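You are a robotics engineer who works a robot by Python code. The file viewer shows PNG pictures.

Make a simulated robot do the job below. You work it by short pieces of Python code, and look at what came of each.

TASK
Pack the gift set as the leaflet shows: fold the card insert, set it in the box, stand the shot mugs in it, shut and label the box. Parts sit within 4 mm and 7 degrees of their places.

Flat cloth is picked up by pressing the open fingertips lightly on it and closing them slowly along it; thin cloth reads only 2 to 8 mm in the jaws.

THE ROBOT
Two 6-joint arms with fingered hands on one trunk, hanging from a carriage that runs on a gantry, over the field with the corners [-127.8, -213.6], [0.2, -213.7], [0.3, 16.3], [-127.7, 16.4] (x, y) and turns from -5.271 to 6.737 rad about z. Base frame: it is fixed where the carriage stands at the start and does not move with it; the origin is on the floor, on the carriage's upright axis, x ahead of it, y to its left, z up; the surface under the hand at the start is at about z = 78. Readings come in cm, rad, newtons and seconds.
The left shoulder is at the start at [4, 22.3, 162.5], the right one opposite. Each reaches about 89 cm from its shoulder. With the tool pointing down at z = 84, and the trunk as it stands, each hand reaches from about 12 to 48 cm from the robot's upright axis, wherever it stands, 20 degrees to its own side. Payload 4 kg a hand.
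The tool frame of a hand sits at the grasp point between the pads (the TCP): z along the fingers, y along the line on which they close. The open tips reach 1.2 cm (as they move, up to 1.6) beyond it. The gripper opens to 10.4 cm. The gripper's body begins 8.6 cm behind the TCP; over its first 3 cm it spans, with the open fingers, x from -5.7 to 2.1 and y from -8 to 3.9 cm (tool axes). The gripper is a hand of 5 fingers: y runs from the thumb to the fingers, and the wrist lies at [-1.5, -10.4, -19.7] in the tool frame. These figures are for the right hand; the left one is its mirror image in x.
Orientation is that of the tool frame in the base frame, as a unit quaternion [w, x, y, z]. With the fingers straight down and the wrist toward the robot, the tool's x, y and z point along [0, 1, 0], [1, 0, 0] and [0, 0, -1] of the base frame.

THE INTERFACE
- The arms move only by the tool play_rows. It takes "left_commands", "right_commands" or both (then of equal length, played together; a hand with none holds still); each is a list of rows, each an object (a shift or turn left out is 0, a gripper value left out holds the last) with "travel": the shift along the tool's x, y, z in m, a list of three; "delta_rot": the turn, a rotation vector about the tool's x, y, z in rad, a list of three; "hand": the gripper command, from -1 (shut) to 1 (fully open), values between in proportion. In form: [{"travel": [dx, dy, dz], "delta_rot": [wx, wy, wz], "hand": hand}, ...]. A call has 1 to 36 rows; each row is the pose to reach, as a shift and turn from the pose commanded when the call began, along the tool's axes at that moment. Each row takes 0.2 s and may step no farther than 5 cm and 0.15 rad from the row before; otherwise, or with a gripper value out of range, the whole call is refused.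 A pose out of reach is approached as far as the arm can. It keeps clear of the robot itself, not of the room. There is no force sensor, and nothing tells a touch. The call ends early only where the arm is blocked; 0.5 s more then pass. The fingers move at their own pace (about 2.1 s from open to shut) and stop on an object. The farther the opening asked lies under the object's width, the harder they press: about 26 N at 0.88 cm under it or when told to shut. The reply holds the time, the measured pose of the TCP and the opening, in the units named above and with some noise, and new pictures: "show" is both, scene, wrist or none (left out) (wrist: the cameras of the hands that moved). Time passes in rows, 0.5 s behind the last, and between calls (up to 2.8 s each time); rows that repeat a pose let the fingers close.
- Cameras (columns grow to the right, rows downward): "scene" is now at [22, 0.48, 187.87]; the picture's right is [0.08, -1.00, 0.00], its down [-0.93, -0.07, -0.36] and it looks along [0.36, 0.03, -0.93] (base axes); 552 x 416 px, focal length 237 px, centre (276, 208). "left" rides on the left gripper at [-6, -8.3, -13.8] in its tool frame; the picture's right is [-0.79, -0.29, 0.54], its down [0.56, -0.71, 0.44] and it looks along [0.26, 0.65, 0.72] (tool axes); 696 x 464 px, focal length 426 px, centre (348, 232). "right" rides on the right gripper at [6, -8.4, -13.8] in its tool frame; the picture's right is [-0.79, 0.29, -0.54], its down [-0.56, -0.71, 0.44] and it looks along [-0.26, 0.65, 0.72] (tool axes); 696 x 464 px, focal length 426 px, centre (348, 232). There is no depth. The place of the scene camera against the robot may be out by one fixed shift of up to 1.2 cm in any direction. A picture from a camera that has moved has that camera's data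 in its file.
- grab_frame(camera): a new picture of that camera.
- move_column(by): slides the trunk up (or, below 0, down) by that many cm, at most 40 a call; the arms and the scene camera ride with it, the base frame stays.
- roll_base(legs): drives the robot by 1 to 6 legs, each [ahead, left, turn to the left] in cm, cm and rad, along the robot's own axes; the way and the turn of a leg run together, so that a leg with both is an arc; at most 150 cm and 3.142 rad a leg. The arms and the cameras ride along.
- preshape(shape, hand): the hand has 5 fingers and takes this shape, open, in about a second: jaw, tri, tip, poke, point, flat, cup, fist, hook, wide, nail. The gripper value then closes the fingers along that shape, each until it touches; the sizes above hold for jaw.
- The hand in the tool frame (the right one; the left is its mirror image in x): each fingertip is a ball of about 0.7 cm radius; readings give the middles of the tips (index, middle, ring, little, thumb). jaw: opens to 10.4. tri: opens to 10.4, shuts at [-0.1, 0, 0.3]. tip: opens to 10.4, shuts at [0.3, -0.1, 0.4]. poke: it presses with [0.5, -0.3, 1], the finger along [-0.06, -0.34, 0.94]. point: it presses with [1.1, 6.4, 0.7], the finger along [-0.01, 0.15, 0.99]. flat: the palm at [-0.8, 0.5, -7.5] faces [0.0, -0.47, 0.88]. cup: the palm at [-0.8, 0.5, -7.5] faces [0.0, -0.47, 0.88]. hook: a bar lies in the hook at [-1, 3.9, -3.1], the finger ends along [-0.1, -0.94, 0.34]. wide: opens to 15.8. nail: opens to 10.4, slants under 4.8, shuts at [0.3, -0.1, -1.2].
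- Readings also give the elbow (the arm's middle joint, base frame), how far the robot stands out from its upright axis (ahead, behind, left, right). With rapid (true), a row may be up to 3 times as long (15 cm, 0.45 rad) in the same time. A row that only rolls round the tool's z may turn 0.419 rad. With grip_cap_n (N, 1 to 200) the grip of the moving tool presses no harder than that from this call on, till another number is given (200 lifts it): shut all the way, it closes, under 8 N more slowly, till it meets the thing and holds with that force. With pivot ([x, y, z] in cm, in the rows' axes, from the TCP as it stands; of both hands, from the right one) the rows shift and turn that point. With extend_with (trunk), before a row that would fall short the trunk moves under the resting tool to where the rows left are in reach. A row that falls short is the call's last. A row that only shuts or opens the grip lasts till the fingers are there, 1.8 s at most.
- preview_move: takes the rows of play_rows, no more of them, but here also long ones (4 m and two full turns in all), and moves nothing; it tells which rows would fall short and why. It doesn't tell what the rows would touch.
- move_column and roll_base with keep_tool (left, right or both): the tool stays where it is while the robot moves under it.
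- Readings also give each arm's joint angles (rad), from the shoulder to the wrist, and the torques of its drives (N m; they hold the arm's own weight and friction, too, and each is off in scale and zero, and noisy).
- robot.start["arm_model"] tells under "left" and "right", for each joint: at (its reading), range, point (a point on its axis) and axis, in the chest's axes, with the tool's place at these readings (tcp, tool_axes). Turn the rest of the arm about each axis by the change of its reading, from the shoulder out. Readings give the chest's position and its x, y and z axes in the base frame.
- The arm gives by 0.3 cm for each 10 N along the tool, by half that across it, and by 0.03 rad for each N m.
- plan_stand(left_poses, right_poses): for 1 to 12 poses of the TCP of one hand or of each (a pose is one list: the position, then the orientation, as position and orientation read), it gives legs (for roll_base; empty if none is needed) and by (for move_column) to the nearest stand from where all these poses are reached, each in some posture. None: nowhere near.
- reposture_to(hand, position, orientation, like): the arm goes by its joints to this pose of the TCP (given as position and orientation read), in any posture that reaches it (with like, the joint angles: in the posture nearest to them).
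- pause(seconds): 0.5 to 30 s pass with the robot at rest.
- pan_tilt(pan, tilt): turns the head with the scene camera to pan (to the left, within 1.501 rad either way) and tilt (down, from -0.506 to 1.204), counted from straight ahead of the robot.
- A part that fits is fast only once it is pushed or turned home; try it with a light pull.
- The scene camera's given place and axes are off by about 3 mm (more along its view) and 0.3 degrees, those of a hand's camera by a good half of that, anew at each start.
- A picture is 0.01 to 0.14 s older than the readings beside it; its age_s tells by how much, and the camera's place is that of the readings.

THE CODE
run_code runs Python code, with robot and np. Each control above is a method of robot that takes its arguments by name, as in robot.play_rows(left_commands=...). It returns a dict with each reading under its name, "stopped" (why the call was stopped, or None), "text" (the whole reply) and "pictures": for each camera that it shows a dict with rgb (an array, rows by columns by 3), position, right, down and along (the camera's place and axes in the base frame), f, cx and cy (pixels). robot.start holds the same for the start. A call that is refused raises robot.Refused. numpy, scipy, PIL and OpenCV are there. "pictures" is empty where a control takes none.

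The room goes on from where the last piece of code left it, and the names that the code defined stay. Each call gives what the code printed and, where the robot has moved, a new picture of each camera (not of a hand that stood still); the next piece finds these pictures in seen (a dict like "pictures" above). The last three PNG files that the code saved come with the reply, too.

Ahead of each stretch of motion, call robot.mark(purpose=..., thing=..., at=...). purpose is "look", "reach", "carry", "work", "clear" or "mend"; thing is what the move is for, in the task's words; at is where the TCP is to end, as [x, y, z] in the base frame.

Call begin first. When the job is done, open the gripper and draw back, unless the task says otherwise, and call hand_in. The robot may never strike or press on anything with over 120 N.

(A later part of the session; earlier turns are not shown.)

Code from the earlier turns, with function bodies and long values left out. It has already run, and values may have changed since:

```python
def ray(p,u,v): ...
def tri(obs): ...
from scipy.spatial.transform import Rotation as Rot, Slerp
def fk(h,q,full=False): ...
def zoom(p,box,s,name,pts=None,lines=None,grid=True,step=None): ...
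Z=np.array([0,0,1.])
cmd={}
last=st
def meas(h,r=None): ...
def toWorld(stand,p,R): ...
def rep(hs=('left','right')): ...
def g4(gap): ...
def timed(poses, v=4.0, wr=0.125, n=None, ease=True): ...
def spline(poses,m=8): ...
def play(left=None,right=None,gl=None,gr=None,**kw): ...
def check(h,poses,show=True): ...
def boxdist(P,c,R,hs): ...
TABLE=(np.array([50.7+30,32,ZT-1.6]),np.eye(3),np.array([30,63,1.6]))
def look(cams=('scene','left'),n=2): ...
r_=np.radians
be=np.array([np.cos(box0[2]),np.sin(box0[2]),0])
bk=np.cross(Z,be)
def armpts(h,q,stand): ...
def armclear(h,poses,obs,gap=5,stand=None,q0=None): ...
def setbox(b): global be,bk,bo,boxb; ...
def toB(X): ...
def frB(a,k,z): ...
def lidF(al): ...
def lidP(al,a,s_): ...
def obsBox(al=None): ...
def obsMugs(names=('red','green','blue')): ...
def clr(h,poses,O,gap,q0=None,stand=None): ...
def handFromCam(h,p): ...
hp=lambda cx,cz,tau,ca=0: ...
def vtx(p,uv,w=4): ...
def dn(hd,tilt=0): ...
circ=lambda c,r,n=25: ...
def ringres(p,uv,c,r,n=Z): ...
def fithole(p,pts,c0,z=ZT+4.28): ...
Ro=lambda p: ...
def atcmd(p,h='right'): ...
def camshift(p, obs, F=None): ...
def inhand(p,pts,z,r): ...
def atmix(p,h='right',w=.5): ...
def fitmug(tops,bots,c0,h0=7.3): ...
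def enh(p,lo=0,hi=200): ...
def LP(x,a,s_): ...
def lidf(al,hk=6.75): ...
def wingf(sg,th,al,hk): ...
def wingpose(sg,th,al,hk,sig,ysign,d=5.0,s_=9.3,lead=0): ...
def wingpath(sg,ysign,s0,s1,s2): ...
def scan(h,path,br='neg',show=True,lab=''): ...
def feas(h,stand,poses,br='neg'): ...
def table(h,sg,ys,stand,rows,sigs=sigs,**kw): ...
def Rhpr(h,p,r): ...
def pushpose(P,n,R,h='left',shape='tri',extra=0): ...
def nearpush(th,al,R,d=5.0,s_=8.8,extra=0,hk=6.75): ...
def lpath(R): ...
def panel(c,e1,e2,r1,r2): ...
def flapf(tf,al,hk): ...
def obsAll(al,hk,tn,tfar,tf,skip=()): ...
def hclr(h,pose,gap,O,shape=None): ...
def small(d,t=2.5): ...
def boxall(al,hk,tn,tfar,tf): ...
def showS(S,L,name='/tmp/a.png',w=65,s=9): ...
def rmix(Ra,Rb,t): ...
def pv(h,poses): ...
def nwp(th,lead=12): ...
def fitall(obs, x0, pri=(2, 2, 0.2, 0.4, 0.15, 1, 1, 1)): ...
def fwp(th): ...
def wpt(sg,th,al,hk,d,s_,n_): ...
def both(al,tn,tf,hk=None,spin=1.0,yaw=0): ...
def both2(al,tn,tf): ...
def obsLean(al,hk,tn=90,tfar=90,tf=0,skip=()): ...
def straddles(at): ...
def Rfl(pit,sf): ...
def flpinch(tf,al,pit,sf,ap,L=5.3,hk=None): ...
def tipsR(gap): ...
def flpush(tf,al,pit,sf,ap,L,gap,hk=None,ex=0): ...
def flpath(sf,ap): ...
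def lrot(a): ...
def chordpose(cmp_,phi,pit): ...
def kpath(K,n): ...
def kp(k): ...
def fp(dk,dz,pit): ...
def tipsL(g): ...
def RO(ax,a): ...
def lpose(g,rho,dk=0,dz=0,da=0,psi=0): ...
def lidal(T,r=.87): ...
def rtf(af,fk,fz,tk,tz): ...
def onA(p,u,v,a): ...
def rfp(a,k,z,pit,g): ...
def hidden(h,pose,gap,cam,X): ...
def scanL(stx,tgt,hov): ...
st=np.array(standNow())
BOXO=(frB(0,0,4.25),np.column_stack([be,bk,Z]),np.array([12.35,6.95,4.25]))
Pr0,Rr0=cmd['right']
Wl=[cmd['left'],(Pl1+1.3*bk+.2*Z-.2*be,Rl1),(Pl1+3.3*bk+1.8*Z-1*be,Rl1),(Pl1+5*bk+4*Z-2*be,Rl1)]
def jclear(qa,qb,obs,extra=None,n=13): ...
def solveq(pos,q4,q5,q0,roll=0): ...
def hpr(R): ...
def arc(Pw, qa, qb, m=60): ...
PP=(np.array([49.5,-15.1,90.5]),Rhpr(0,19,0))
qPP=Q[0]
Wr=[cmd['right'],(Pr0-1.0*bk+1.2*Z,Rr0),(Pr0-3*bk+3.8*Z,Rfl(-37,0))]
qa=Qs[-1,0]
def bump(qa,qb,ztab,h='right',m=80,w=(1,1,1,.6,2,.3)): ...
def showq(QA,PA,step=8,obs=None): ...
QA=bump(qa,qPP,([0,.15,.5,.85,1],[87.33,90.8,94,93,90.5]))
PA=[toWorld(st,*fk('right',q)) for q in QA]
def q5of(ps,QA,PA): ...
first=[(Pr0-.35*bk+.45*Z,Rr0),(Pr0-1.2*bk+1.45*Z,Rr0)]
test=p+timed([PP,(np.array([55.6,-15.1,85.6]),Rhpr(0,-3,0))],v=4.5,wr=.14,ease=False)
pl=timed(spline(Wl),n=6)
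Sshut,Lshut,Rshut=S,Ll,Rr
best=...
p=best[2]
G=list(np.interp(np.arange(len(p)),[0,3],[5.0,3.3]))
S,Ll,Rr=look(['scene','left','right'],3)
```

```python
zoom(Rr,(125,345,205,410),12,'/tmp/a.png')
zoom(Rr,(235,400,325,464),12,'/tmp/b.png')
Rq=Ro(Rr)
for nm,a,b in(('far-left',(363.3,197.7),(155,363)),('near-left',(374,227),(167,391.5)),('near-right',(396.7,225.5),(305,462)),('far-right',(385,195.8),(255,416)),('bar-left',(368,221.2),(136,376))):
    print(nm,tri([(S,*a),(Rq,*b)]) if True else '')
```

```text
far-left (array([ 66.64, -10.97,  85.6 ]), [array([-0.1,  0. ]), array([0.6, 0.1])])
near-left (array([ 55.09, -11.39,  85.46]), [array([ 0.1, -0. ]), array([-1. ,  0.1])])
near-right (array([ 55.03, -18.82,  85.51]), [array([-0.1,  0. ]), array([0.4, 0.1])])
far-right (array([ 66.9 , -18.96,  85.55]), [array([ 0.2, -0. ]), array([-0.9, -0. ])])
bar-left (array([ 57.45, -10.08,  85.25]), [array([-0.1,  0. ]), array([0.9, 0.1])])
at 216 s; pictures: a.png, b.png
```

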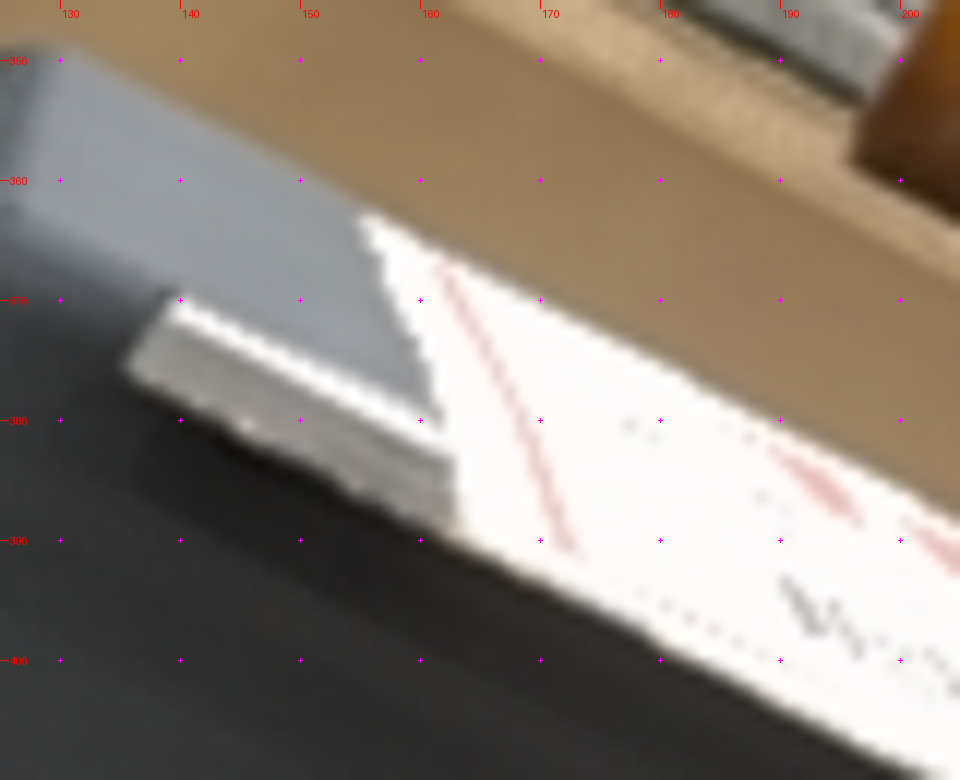

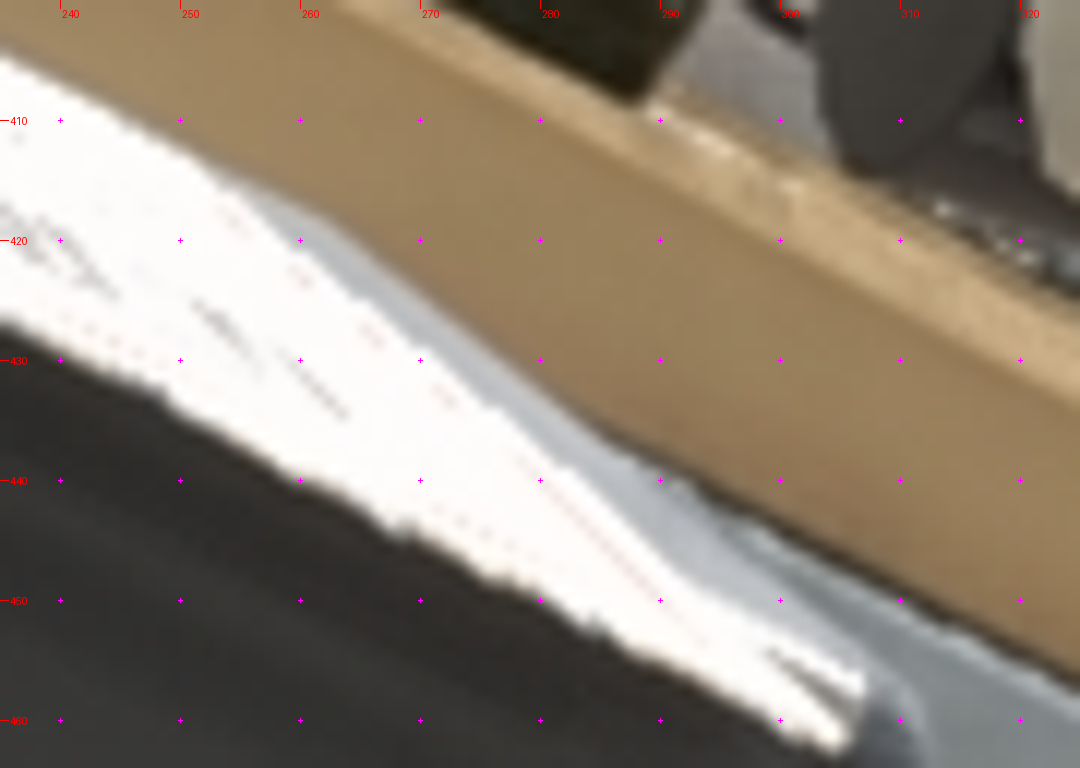

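```python
PIN=(np.array([55.5,-14.95,85.3]),Rhpr(.7,6,0))
W=[cmd['right'],(np.array([51.6,-15.02,86.9]),Rhpr(.5,11,0)),(np.array([53.6,-14.98,85.55]),Rhpr(.7,7,0)),PIN]
p=timed(spline(W),v=1.7,wr=.07)
print(len(p),[hclr('right',ps,3.3,{'d':(np.array([63.4,-15.1,81.8]),np.eye(3),np.array([6,5.9,3.75])),'l':(np.array([60.9,-15.05,85.5]),np.eye(3),np.array([5.9,3.9,.05]))}) for ps in p],armclear('right',p,[TABLE],3.3))
G=[g4(3.3)]*(len(p)-2)+[g4(2.8),g4(2.0)]+[-1]
if check('right',p) and pv('right',p):
    robot.mark(purpose='reach',thing='label',at=[float(x) for x in PIN[0]])
    ok=play(right=p+[p[-1]],gr=G)
rep()
S,Rr=look(['scene','right'],3)
zoom(S,(340,180,430,260),12,'/tmp/a.png')
zoom(Rr,(100,180,460,440),3.5,'/tmp/c.png')
print(last['right_fingertips'])
```

```text
7 [{'d': 7.7, 'l': 5.4}, {'d': 6.9, 'l': 4.5}, {'d': 5.8, 'l': 3.4}, {'d': 4.6, 'l': 2.6}, {'d': 3.1, 'l': 1.6}, {'d': 1.7, 'l': 1.3}, {'d': 1.2, 'l': 1.3}] [8.88 7.59 6.08 4.59 3.53 3.28 3.24]
right rows 7 fail -1 margin 0.29 maxstep 0.14 qend [-0.45  0.43  1.46  0.83  1.16 -0.37]
preview right 7 every row is in reach
t 219.3 stand [ -0.14  16.13   0.47 126.97]
left [63.21 46.74 92.33] z [ 0.78 -0.18 -0.6 ] y [ 0.3  -0.73  0.61] gap 9.67 q [ 0.69 -0.12  1.04  1.26 -1.07 -1.86] err [-0.06  0.1   0.02] [0.002, -0.002, 0.001]
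right [ 55.61 -15.38  85.64] z [ 0.99  0.02 -0.1 ] y [0.1  0.   0.99] gap 0.0 q [-0.46  0.45  1.45  0.84  1.16 -0.36] err [ 0.11 -0.43  0.34] [-0.002, -0.002, 0.005]
[[0.64, 0.45, 0.45], [-0.99, 0.48, 0.41], [-2.59, -0.69, -5.72], [-4.21, -1.06, -6.44], [-0.01, -0.6, 0.28]]
at 219 s; pictures: scene, right, a.png, c.png
```

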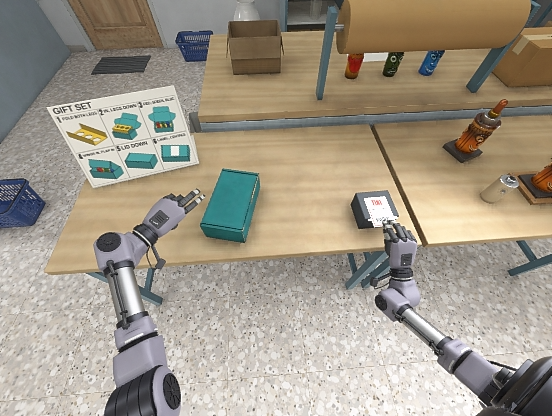

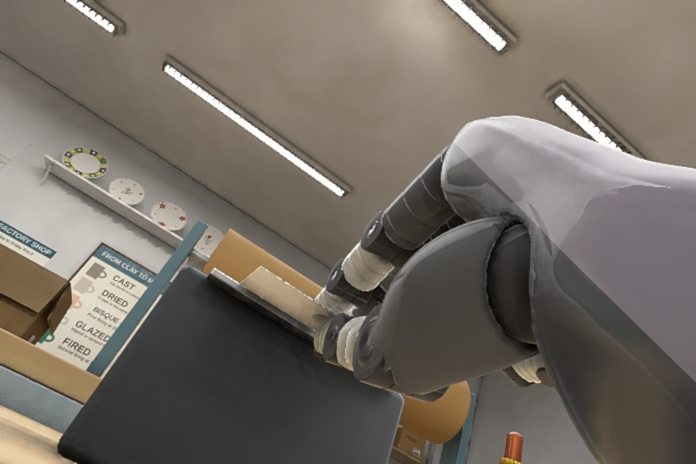

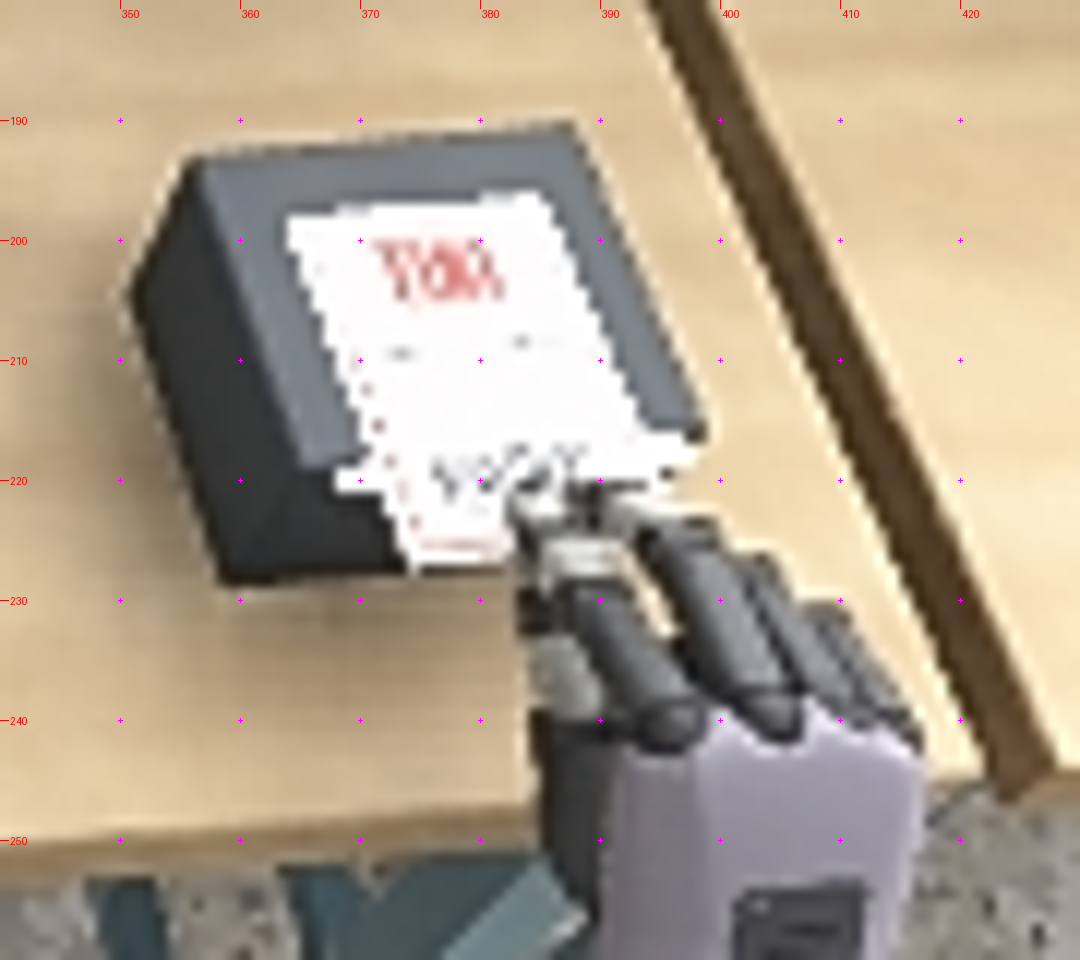

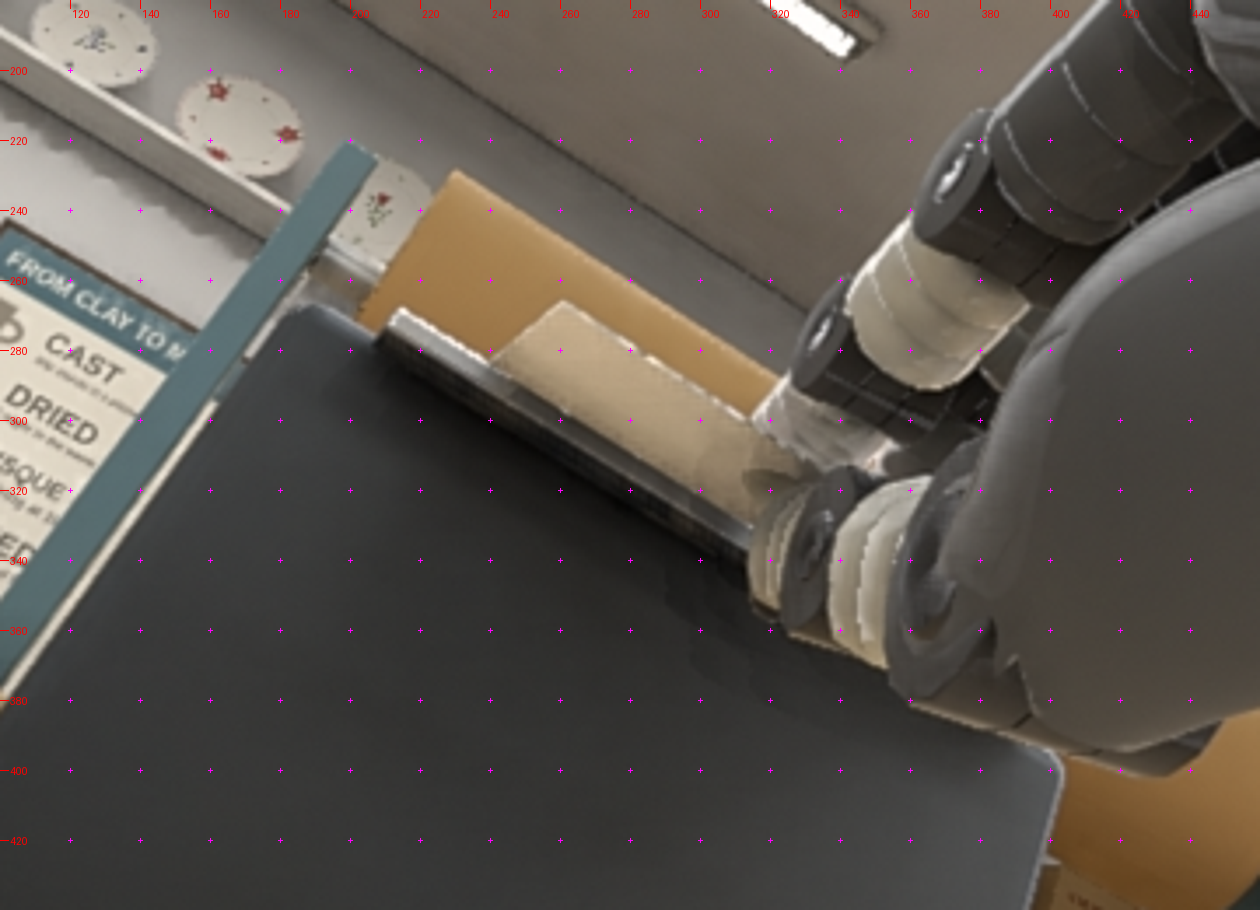

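```python
Rpin=Rr
def peel(h):
    R=Rhpr(.7,6+20*min(1,h/5.5),0);c0=PIN[0]+PIN[1]@np.array([0,0,.35])
    return c0+np.array([.3*h,0,h])-R@np.array([0,0,.35]),R
p=[peel(h) for h in(.3,.9,1.7,2.5,3.2,3.6)]
if check('right',p):
    robot.mark(purpose='work',thing='label',at=[float(x) for x in p[-1][0]])
    ok=play(right=p)
rep()
S,Rr=look(['scene','right'],3)
zoom(S,(340,180,430,260),12,'/tmp/a.png')
zoom(Rr,(100,180,460,464),3.5,'/tmp/c.png')
print(last['right_fingertips'],last['right_joint torques'])
```

```text
right rows 6 fail -1 margin 0.48 maxstep 0.13 qend [-0.67  0.71  1.88  1.39  0.99 -0.75]
t 220.9 stand [ -0.16  16.14   0.47 126.96]
left [63.2  46.74 92.32] z [ 0.78 -0.18 -0.6 ] y [ 0.3  -0.73  0.61] gap 9.67 q [ 0.69 -0.12  1.04  1.26 -1.07 -1.86] err [-0.07  0.1   0.01] [0.002, -0.002, 0.001]
right [ 56.87 -15.19  89.21] z [ 0.95  0.02 -0.33] y [0.33 0.   0.95] gap 0.0 q [-0.68  0.72  1.88  1.39  1.   -0.74] err [ 0.27 -0.24  0.23] [0.001, -0.002, 0.004]
[[0.64, 0.45, 0.45], [-0.99, 0.48, 0.41], [-2.66, -0.42, -6.63], [-4.24, -0.67, -6.97], [-0.1, -0.56, 0.19]] [0.66, 10.5, -0.49, 3.56, -1.1, 0.71, 0.22]
at 221 s; pictures: scene, right, a.png, c.png
```

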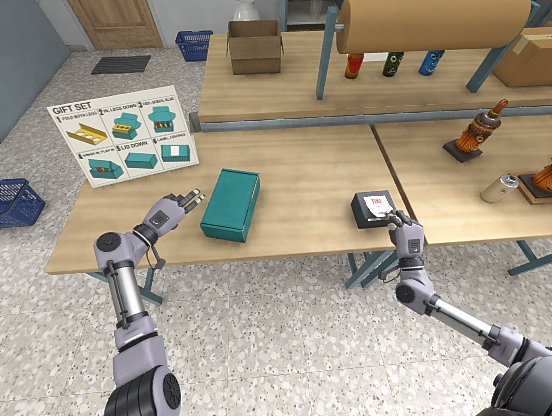

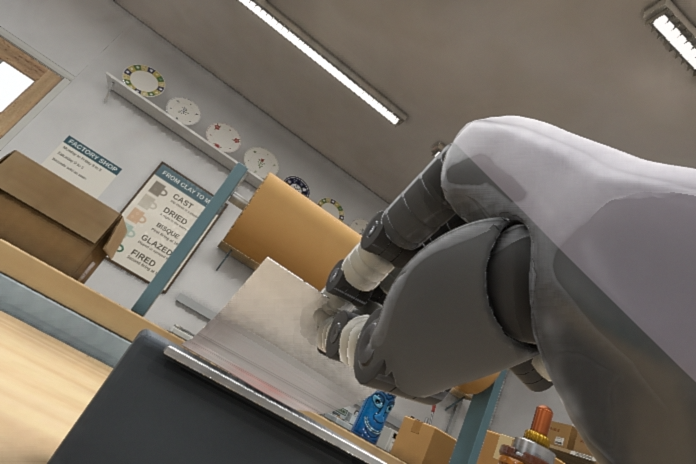

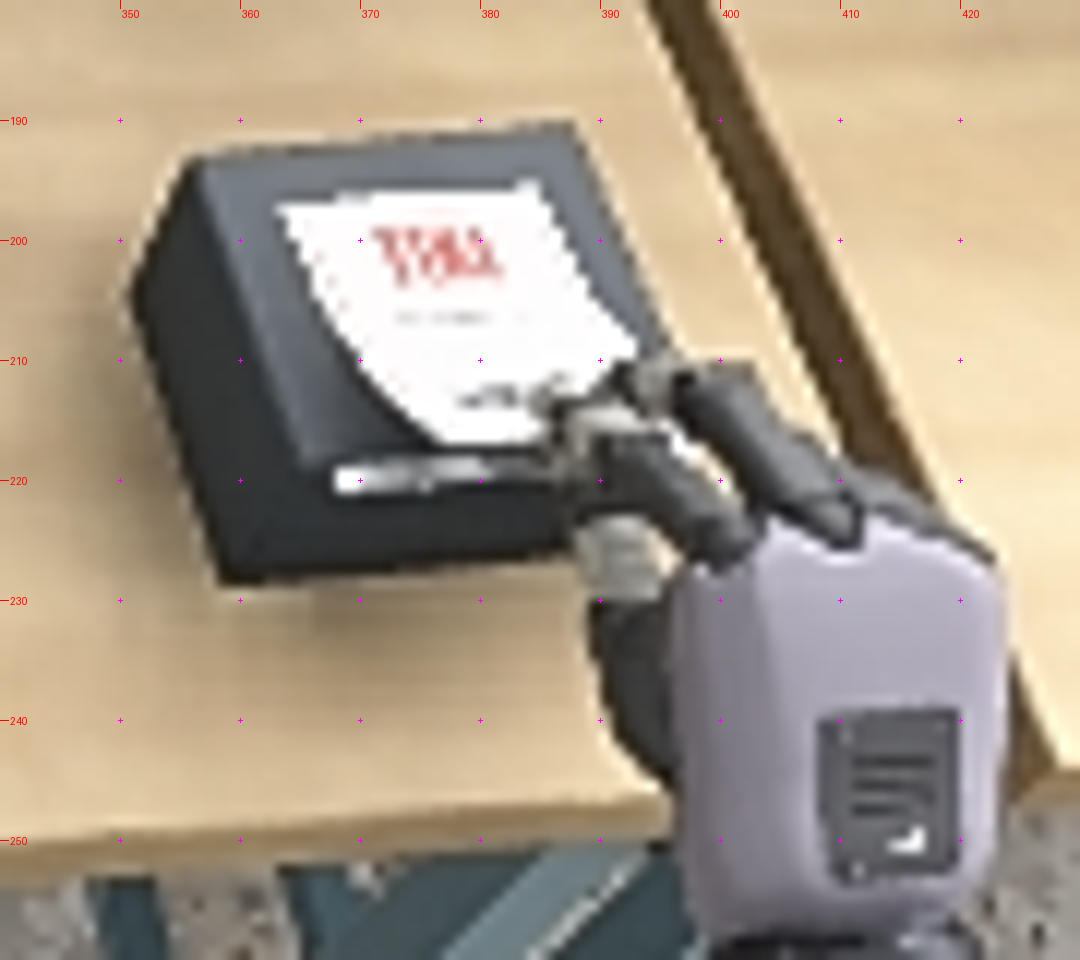

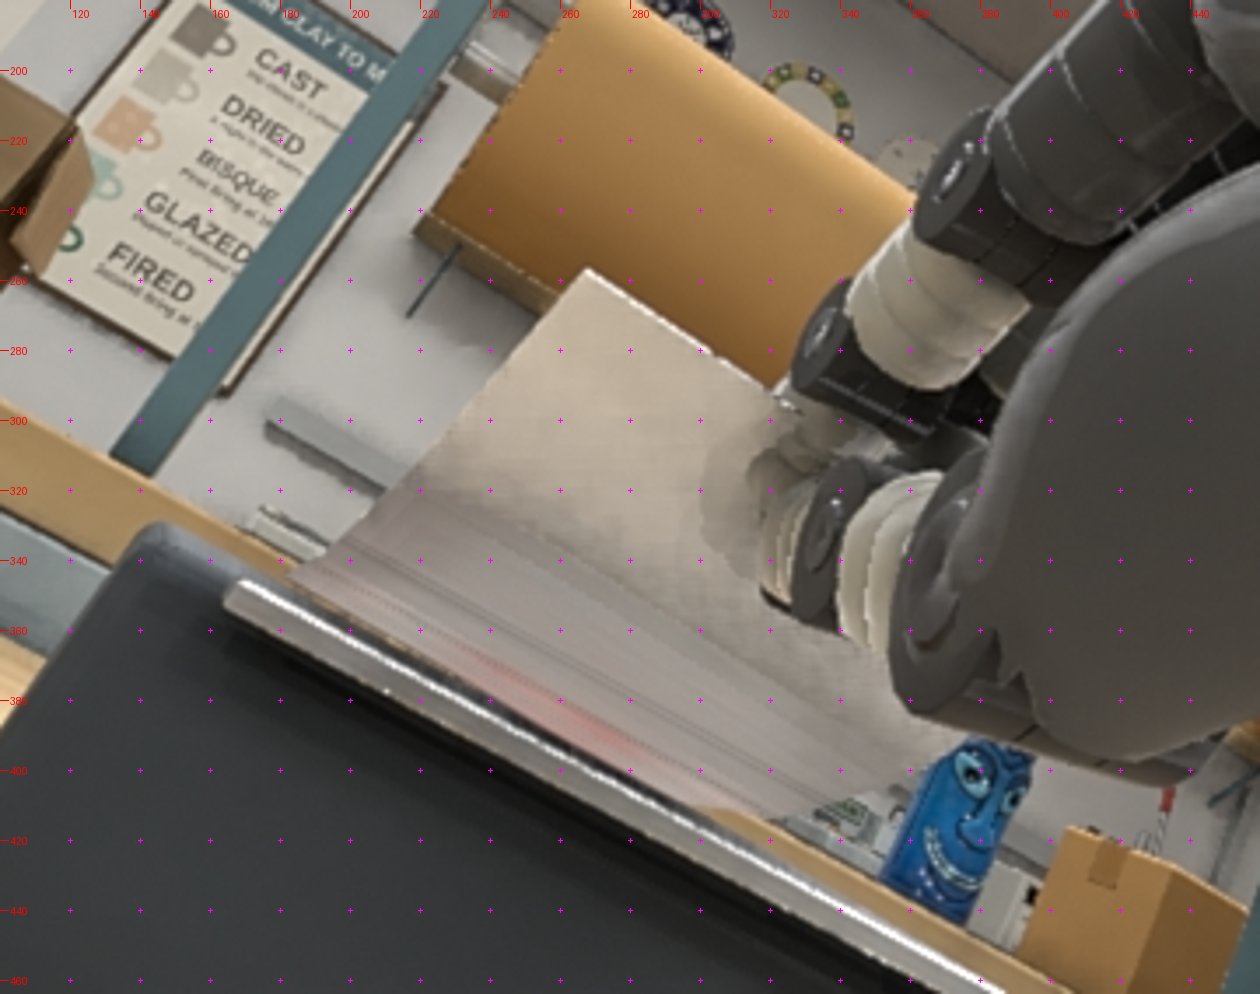

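```python
Rpeel=Rr
P1=cmd['right'][0];W=[cmd['right'],(P1+[.6,.2,2.6],Rhpr(1,19,0)),(P1+[1.6,1.0,5.2],Rhpr(3,18,0))]
p=timed(spline(W),v=1.5,wr=.06)
if check('right',p) and pv('right',p):
    robot.mark(purpose='carry',thing='label',at=[float(x) for x in p[-1][0]])
    ok=play(right=p)
rep()
S,Rr=look(['scene','right'],3)
zoom(S,(340,170,430,250),12,'/tmp/a.png')
zoom(Rr,(100,180,460,464),3.5,'/tmp/c.png')
print(last['right_fingertips'],last['right_joint torques'])
```

```text
right rows 6 fail -1 margin 0.41 maxstep 0.05 qend [-0.75  0.93  2.02  1.58  1.1  -0.83]
preview right 6 every row is in reach
t 222.4 stand [ -0.18  16.15   0.47 126.97]
left [63.17 46.76 92.31] z [ 0.78 -0.18 -0.6 ] y [ 0.3  -0.73  0.61] gap 9.67 q [ 0.69 -0.12  1.04  1.26 -1.07 -1.86] err [-0.1   0.12  0.  ] [0.002, -0.002, 0.001]
right [ 58.26 -14.11  94.4 ] z [ 0.95  0.05 -0.3 ] y [0.3  0.02 0.95] gap 0.0 q [-0.75  0.94  2.01  1.58  1.11 -0.82] err [ 0.06 -0.16  0.22] [-0.003, -0.008, -0.0]
[[0.64, 0.45, 0.45], [-0.99, 0.48, 0.41], [-2.66, -0.42, -6.63], [-4.24, -0.67, -6.97], [-0.05, -0.54, 0.24]] [1.91, 11.31, -0.33, 2.7, -1.12, 0.57, 0.23]
at 222 s; pictures: scene, right, a.png, c.png
```

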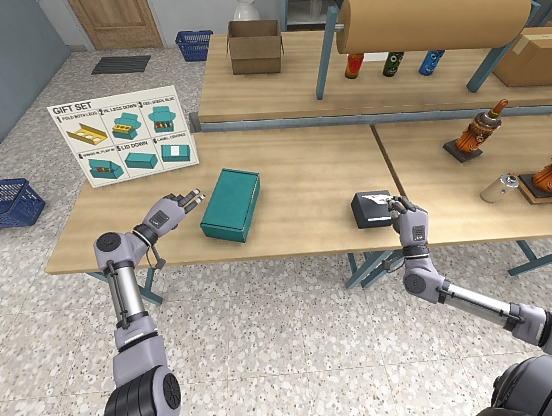

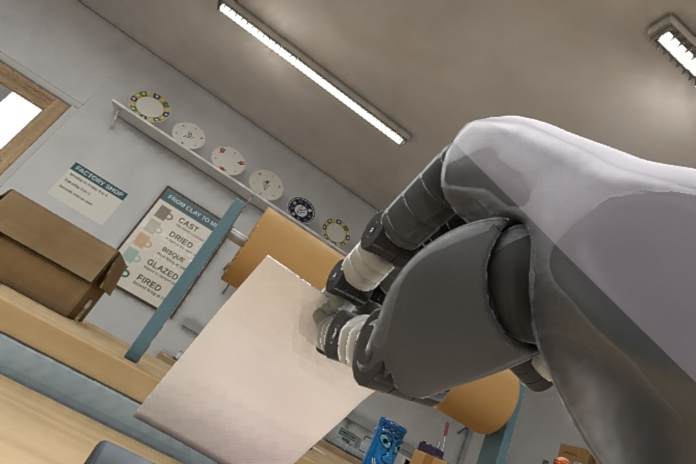

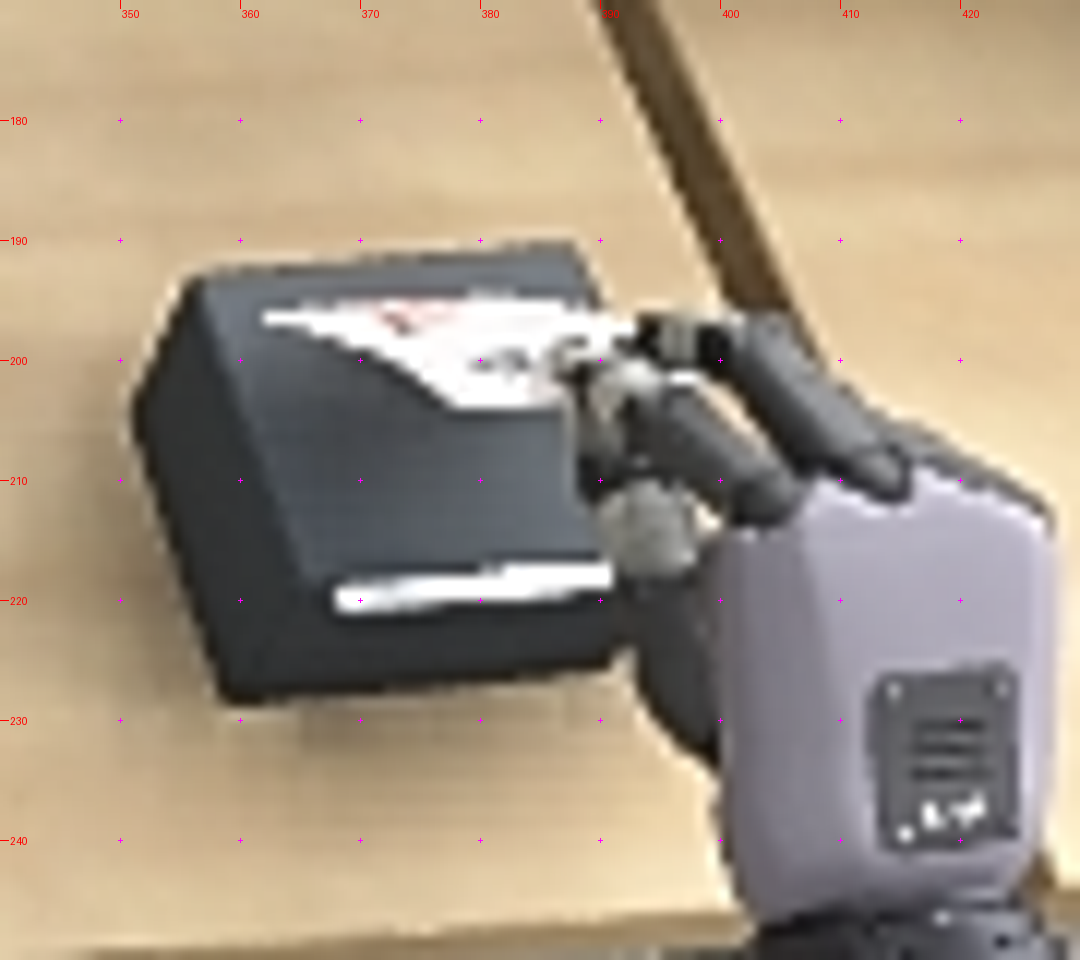

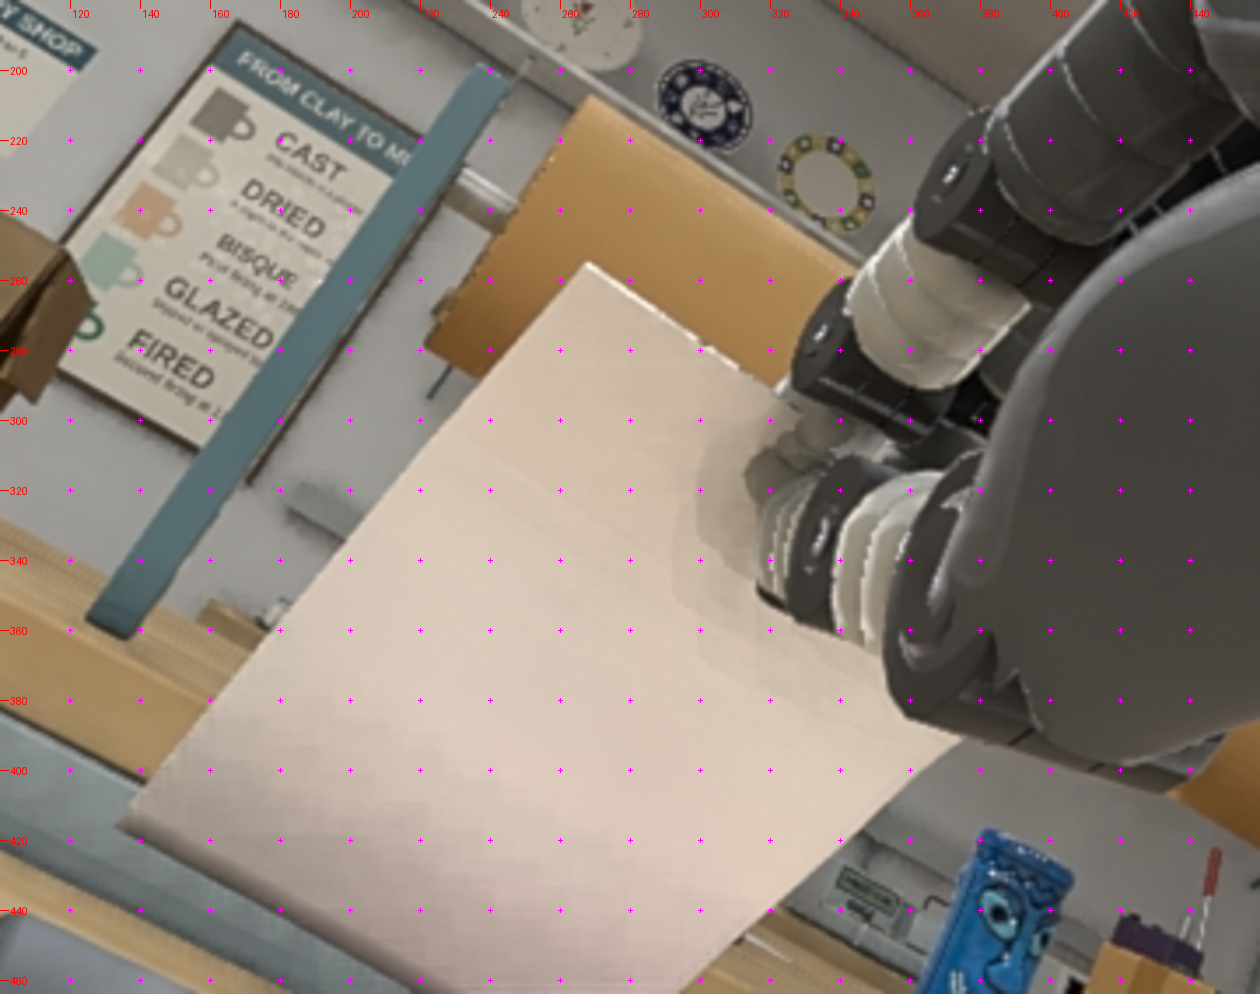

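```python
Rhang,Shang=Rr,S
Rq=Ro(Rr);P,R=meas('right');Ph,Rh=handFromCam('right',Rr)
for nm,a,b in(('far-left',(361.8,196.4),(133.5,416)),('near-left',(377.5,204),(267.5,254.5))):
    X,e=tri([(S,*a),(Rq,*b)]);print(nm,X,e,'tool',R.T@(X-P))
# edge of the label in the plane of tool x = const
def onX(p,u,v,xc,P,R):
    d=ray(p,u,v);d=d[1] if isinstance(d,tuple) else d;o=R.T@(np.array(p['position'])-P);d=R.T@d;return o+d*(xc-o[0])/d[0]
for xc in(3.9,4.1,4.3):
    E=np.array([onX(Rq,u,v,xc,Ph,Rh) for u,v in((267.5,254.5),(245,280),(222,308),(200,335),(178,361),(155,388),(133.5,416))]);print(xc,E[:,1:].round(2).tolist(),'len',np.linalg.norm(np.diff(E,axis=0),axis=1).sum())
E2=np.array([onX(Rq,u,v,-3.7,Ph,Rh) for u,v in((374,392),(360,403),(330,430),(294,464))]);print(E2)
```

```text
far-left [66.03 -9.58 87.27] [array([-0.6,  0.2]), array([ 4.9, -0.2])] tool [ 4.14 -4.38  9.77]
near-left [57.89 -9.98 94.89] [array([ 0.2, -0. ]), array([-1.7, -0.2])] tool [ 4.14  0.43 -0.3 ]
3.9 [[0.74, -0.21], [0.34, 1.64], [-0.37, 3.45], [-1.13, 5.32], [-1.86, 7.61], [-2.71, 10.38], [-3.9, 12.39]] len 13.492452665440675
4.1 [[-0.11, -1.49], [-0.47, 0.18], [-1.11, 1.82], [-1.8, 3.51], [-2.47, 5.59], [-3.23, 8.1], [-4.31, 9.92]] len 12.225765880200608
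4.3 [[-0.95, -2.78], [-1.28, -1.28], [-1.85, 0.19], [-2.47, 1.71], [-3.07, 3.57], [-3.75, 5.82], [-4.72, 7.46]] len 10.959079094960545
[[-3.7  -0.62  2.32]
 [-3.7  -0.99  3.26]
 [-3.7  -2.01  5.32]
 [-3.7  -3.44  7.97]]
at 222 s; pictures: none, as the robot has not moved
```

```python
from scipy.optimize import minimize
LL=10.85;NS=16;ds=LL/NS
def elastica(pit,h=None,th0=12.,wEI=.0018):
    # angles below the horizontal; returns points (forward, up) from the pinch
    a0=r_(pit+th0)
    def pts(a):return np.r_[0,np.cumsum(np.cos(a))*ds],np.r_[0,-np.cumsum(np.sin(a))*ds]
    def E(a):
        x,z=pts(a);d=np.diff(np.r_[a0,a]);w=np.r_[2,np.ones(NS-1)];e=.5*(w*d*d).sum()/ds+wEI*ds*(z[1:]+z[:-1]).sum()/2
        if h is not None:e+=20*(np.minimum(z+h,0)**2).sum()
        return e*100
    ini=np.full(NS,a0) if h is None else np.minimum(a0,np.linspace(2,0,NS)*np.arcsin(min(1,h/LL)))
    a=minimize(E,ini,method='BFGS').x;return np.column_stack(pts(a)),np.degrees(a)
X,a=elastica(17.6);c,s_=np.cos(r_(17.6)),np.sin(r_(17.6));print('tool y,z',[(round(x*s_+z*c-.05,2),round(x*c-z*s_+.3,2)) for x,z in X[[3,5,8,12,16]]],a[[0,-1]])
X,a=elastica(19.3,3.6);print('peel',X[-1],a[[0,-1]])
for pit in(12,16,20,24):X,a=elastica(pit);print(pit,X[-1],a[-1])
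for pit,h in((18,7),(18,6),(19,5),(20,4),(21,3),(22,2.3),(23,1.7)):X,a=elastica(pit,h);print(pit,h,X[-1],round(a[-1]),'flat from',X[np.argmax(X[:,1]<-h+.05),0])
zoom(Lshut,(400,100,696,400),4,'/tmp/b.png')
S,Ll=look(['scene','left'],4);zoom(S,(195,160,270,250),12,'/tmp/a.png')
```

```text
tool y,z [(np.float64(-0.62), np.float64(2.25)), (np.float64(-1.11), np.float64(3.51)), (np.float64(-1.97), np.float64(5.36)), (np.float64(-3.21), np.float64(7.77)), (np.float64(-4.49), np.float64(10.16))] [31.18 45.76]
peel [10.16 -3.6 ] [30.68 10.99]
12 [ 8.62 -6.52] 41.31287273769921
16 [ 8.23 -7.02] 44.4974660986295
20 [ 7.8  -7.49] 47.635722844504684
24 [ 7.36 -7.94] 50.73145918663513
18 7 [ 8.26 -7.  ] 43 flat from 8.26105284719599
18 6 [ 9.04 -6.  ] 33 flat from 9.037926423765352
19 5 [ 9.61 -5.  ] 23 flat from 9.61413395273957
20 4 [10.03 -4.  ] 14 flat from 10.025239736262645
21 3 [10.3 -3. ] 5 flat from 10.295447607033893
22 2.3 [10.41 -2.3 ] 0 flat from 7.701279159892362
23 1.7 [10.53 -1.7 ] 0 flat from 5.781688158845196
at 222 s; pictures: b.png, a.png
```

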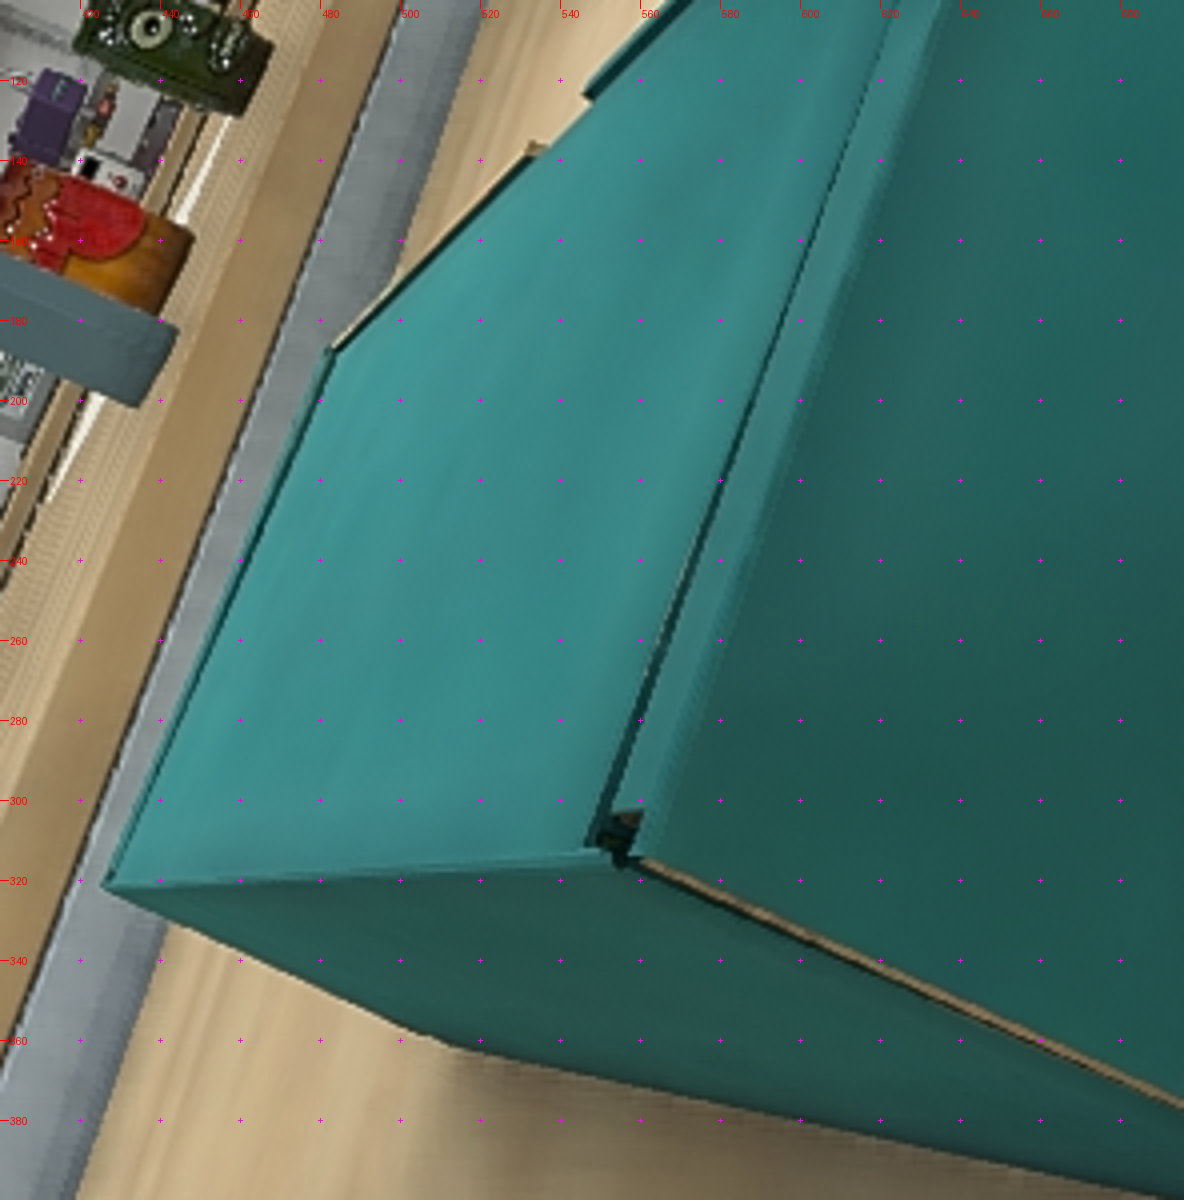

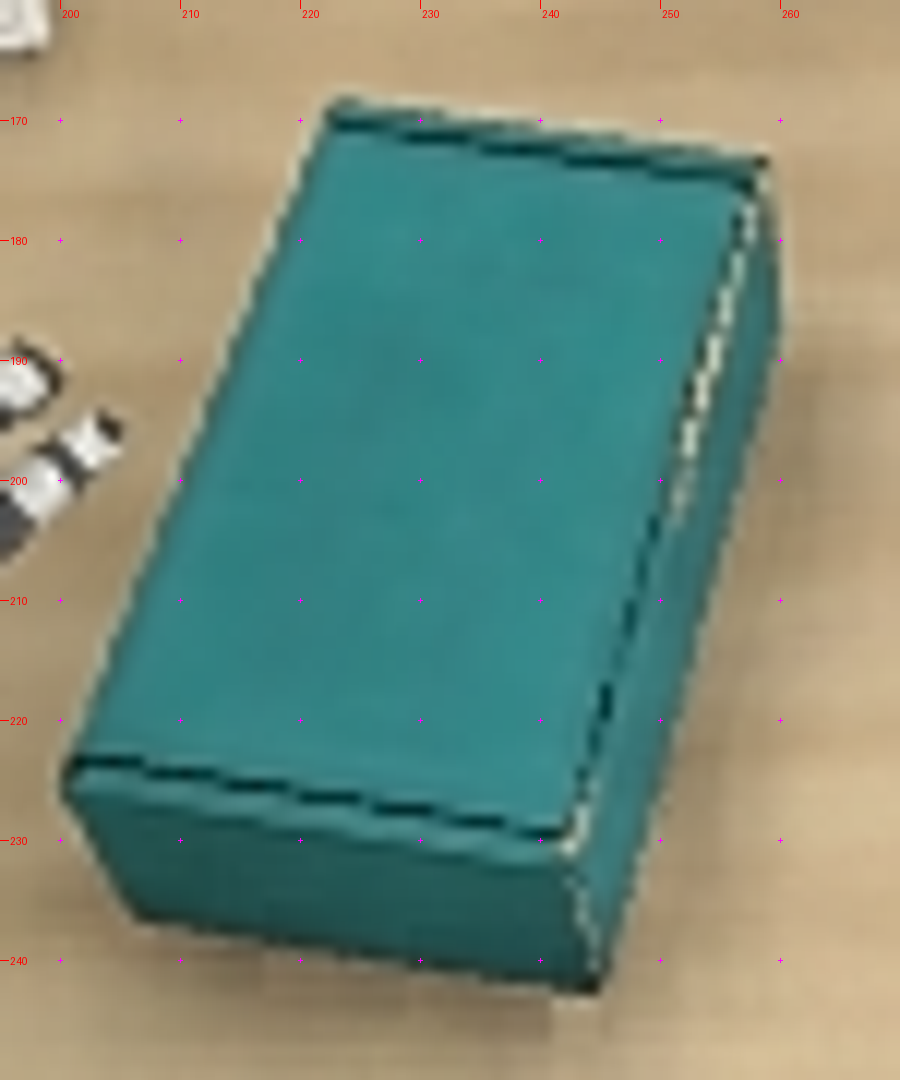

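```python
Rq=Ro(Rshut)
obs=[(S,('b',-12.35,-6.93,0),(245,243)),(S,('b',-12.35,6.93,0),(206.3,236.6)),(S,('b',12.35,-6.93,8.35),(259,173.2)),(S,('b',12.35,6.93,8.35),(222.6,168.2)),(S,('b',-12.35,6.93,8.35),(199.9,225.3)),
 (Ll,('b',12.35,6.93,8.35),(426,321)),(Ll,('b',12.35,-6.93,8.35),(483,187.5)),(Ll,('b',-12.35,6.93,8.35),(561,315)),(Ll,('b',12.35,6.93,0),(512,361)),(Ll,('b',-1.15,-6.8,8.13),(546.5,124.5)),(Ll,('b',1.15,-6.8,8.13),(533,137)),
 (Rq,('b',-12.35,-6.93,8.35),(248,297)),(Rq,('b',-12.35,6.93,8.35),(243,252)),(Rq,('b',-12.35,6.93,0),(175,353)),(Rq,('b',1.15,-6.8,8.13),(488,447))]
x=fitall(obs,np.array([69.8,34.8,r_(-14.3),6.65,0,r_(88),r_(88),r_(90)]),pri=(2,2,.2,.1,.03,.1,.1,.1))
BOXO=(frB(0,0,4.2),np.column_stack([be,bk,Z]),np.array([12.35,6.95,4.2]))
KF=5.9;XC=.23;HDB=np.degrees(boxb[2])+90
CP=np.array([XC,-.05,.3])   # centre of the label's pinch line in the tool frame
def lay(pit,h,D,a=0,kf=None,zl=8.4,yaw=0):
    R=Rhpr(HDB+yaw,pit,0);d=Rhpr(HDB+yaw,0,0)[:,2];return frB(a,KF if kf is None else kf,zl+h)-D*d-R@CP,R
for pit in(12,14,16,18,20):
    X,a=elastica(pit);ps=lay(pit,-X[-1,1]+1.3,X[-1,0]);print(pit,feas('right',st,[ps,lay(pit,-X[-1,1],X[-1,0])],'neg'))
for pit,h,D in((16,4,10.05),(18,4,10.05),(20,4,10.05),(22,2.3,10.4),(24,2.3,10.4),(22,1.8,10.5),(25,1.8,10.5),(28,1.8,10.45)):
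    ps=lay(pit,h,D);mg,Q=feas('right',st,[ps],'neg');P,r=armpts('right',Q[0],st)
    print(pit,h,mg,Q[0],toB(ps[0]),hclr('right',ps,0,{'box':BOXO,'t':TABLE}),round((boxdist(P,*TABLE)-r).min(),1))
```

```text
res [-0.2  0.3  0.3  0.3 -0.3  0.4  0.4  0.4  0.2  0.2  0.2 -0.  -0.1 -0.1 -0.5 -0.7  0.9  0.5  1.  -0.   0.4  1.   1.5 -1.1  1.1  0.3  0.4 -0.3 -0.3 -0.6]
box [69.69 34.82] yaw -14.6 hk 6.65 al,near,far,flap [ 0. 88. 88. 90.] sd [0.07 0.06] 0.1 [0.27 1.72 5.73 5.73 5.73]
12 (array([ 0.51, -1.  ]), array([[ 0.7 ,  0.26,  0.6 ,  2.35, -1.24, -2.03],
       [ 0.81,  0.25,  0.35,  2.35, -1.35, -2.13]]))
14 (array([0.55, 0.54]), array([[ 0.66,  0.26,  0.72,  2.31, -1.17, -1.96],
       [ 0.72,  0.26,  0.57,  2.32, -1.24, -2.03]]))
16 (array([0.6 , 0.59]), array([[ 0.63,  0.27,  0.81,  2.26, -1.11, -1.89],
       [ 0.67,  0.26,  0.7 ,  2.27, -1.16, -1.96]]))
18 (array([0.66, 0.64]), array([[ 0.61,  0.27,  0.89,  2.2 , -1.07, -1.83],
       [ 0.64,  0.26,  0.8 ,  2.22, -1.11, -1.89]]))
20 (array([0.67, 0.66]), array([[ 0.59,  0.26,  0.95,  2.14, -1.03, -1.76],
       [ 0.62,  0.26,  0.87,  2.16, -1.06, -1.82]]))
16 4 [0.35] [ 0.77  0.27  0.39  2.31 -1.32 -2.11] [ 0.23 -4.42 12.53] {'box': 1.5, 't': 3.2} 3.0
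18 4 [0.54] [ 0.69  0.28  0.58  2.27 -1.23 -2.02] [ 0.23 -4.42 12.54] {'box': 1.6, 't': 3.9} 3.7
20 4 [0.63] [ 0.64  0.28  0.69  2.23 -1.17 -1.95] [ 0.23 -4.41 12.55] {'box': 1.8, 't': 4.7} 4.5
22 2.3 [0.59] [ 0.66  0.28  0.62  2.2  -1.19 -1.98] [ 0.23 -4.76 10.86] {'box': 0.5, 't': 3.8} 3.6
24 2.3 [0.68] [ 0.63  0.28  0.72  2.16 -1.13 -1.91] [ 0.23 -4.75 10.87] {'box': 0.6, 't': 4.6} 4.3
22 1.8 [0.52] [ 0.69  0.28  0.55  2.21 -1.22 -2.01] [ 0.23 -4.86 10.36] {'box': 0.0, 't': 3.3} 3.1
25 1.8 [0.68] [ 0.62  0.28  0.72  2.14 -1.13 -1.9 ] [ 0.23 -4.85 10.37] {'box': 0.1, 't': 4.5} 4.2
28 1.8 [0.68] [ 0.59  0.28  0.84  2.06 -1.07 -1.8 ] [ 0.23 -4.79 10.38] {'box': 0.2, 't': 5.7} 5.4
at 222 s; pictures: none, as the robot has not moved
```

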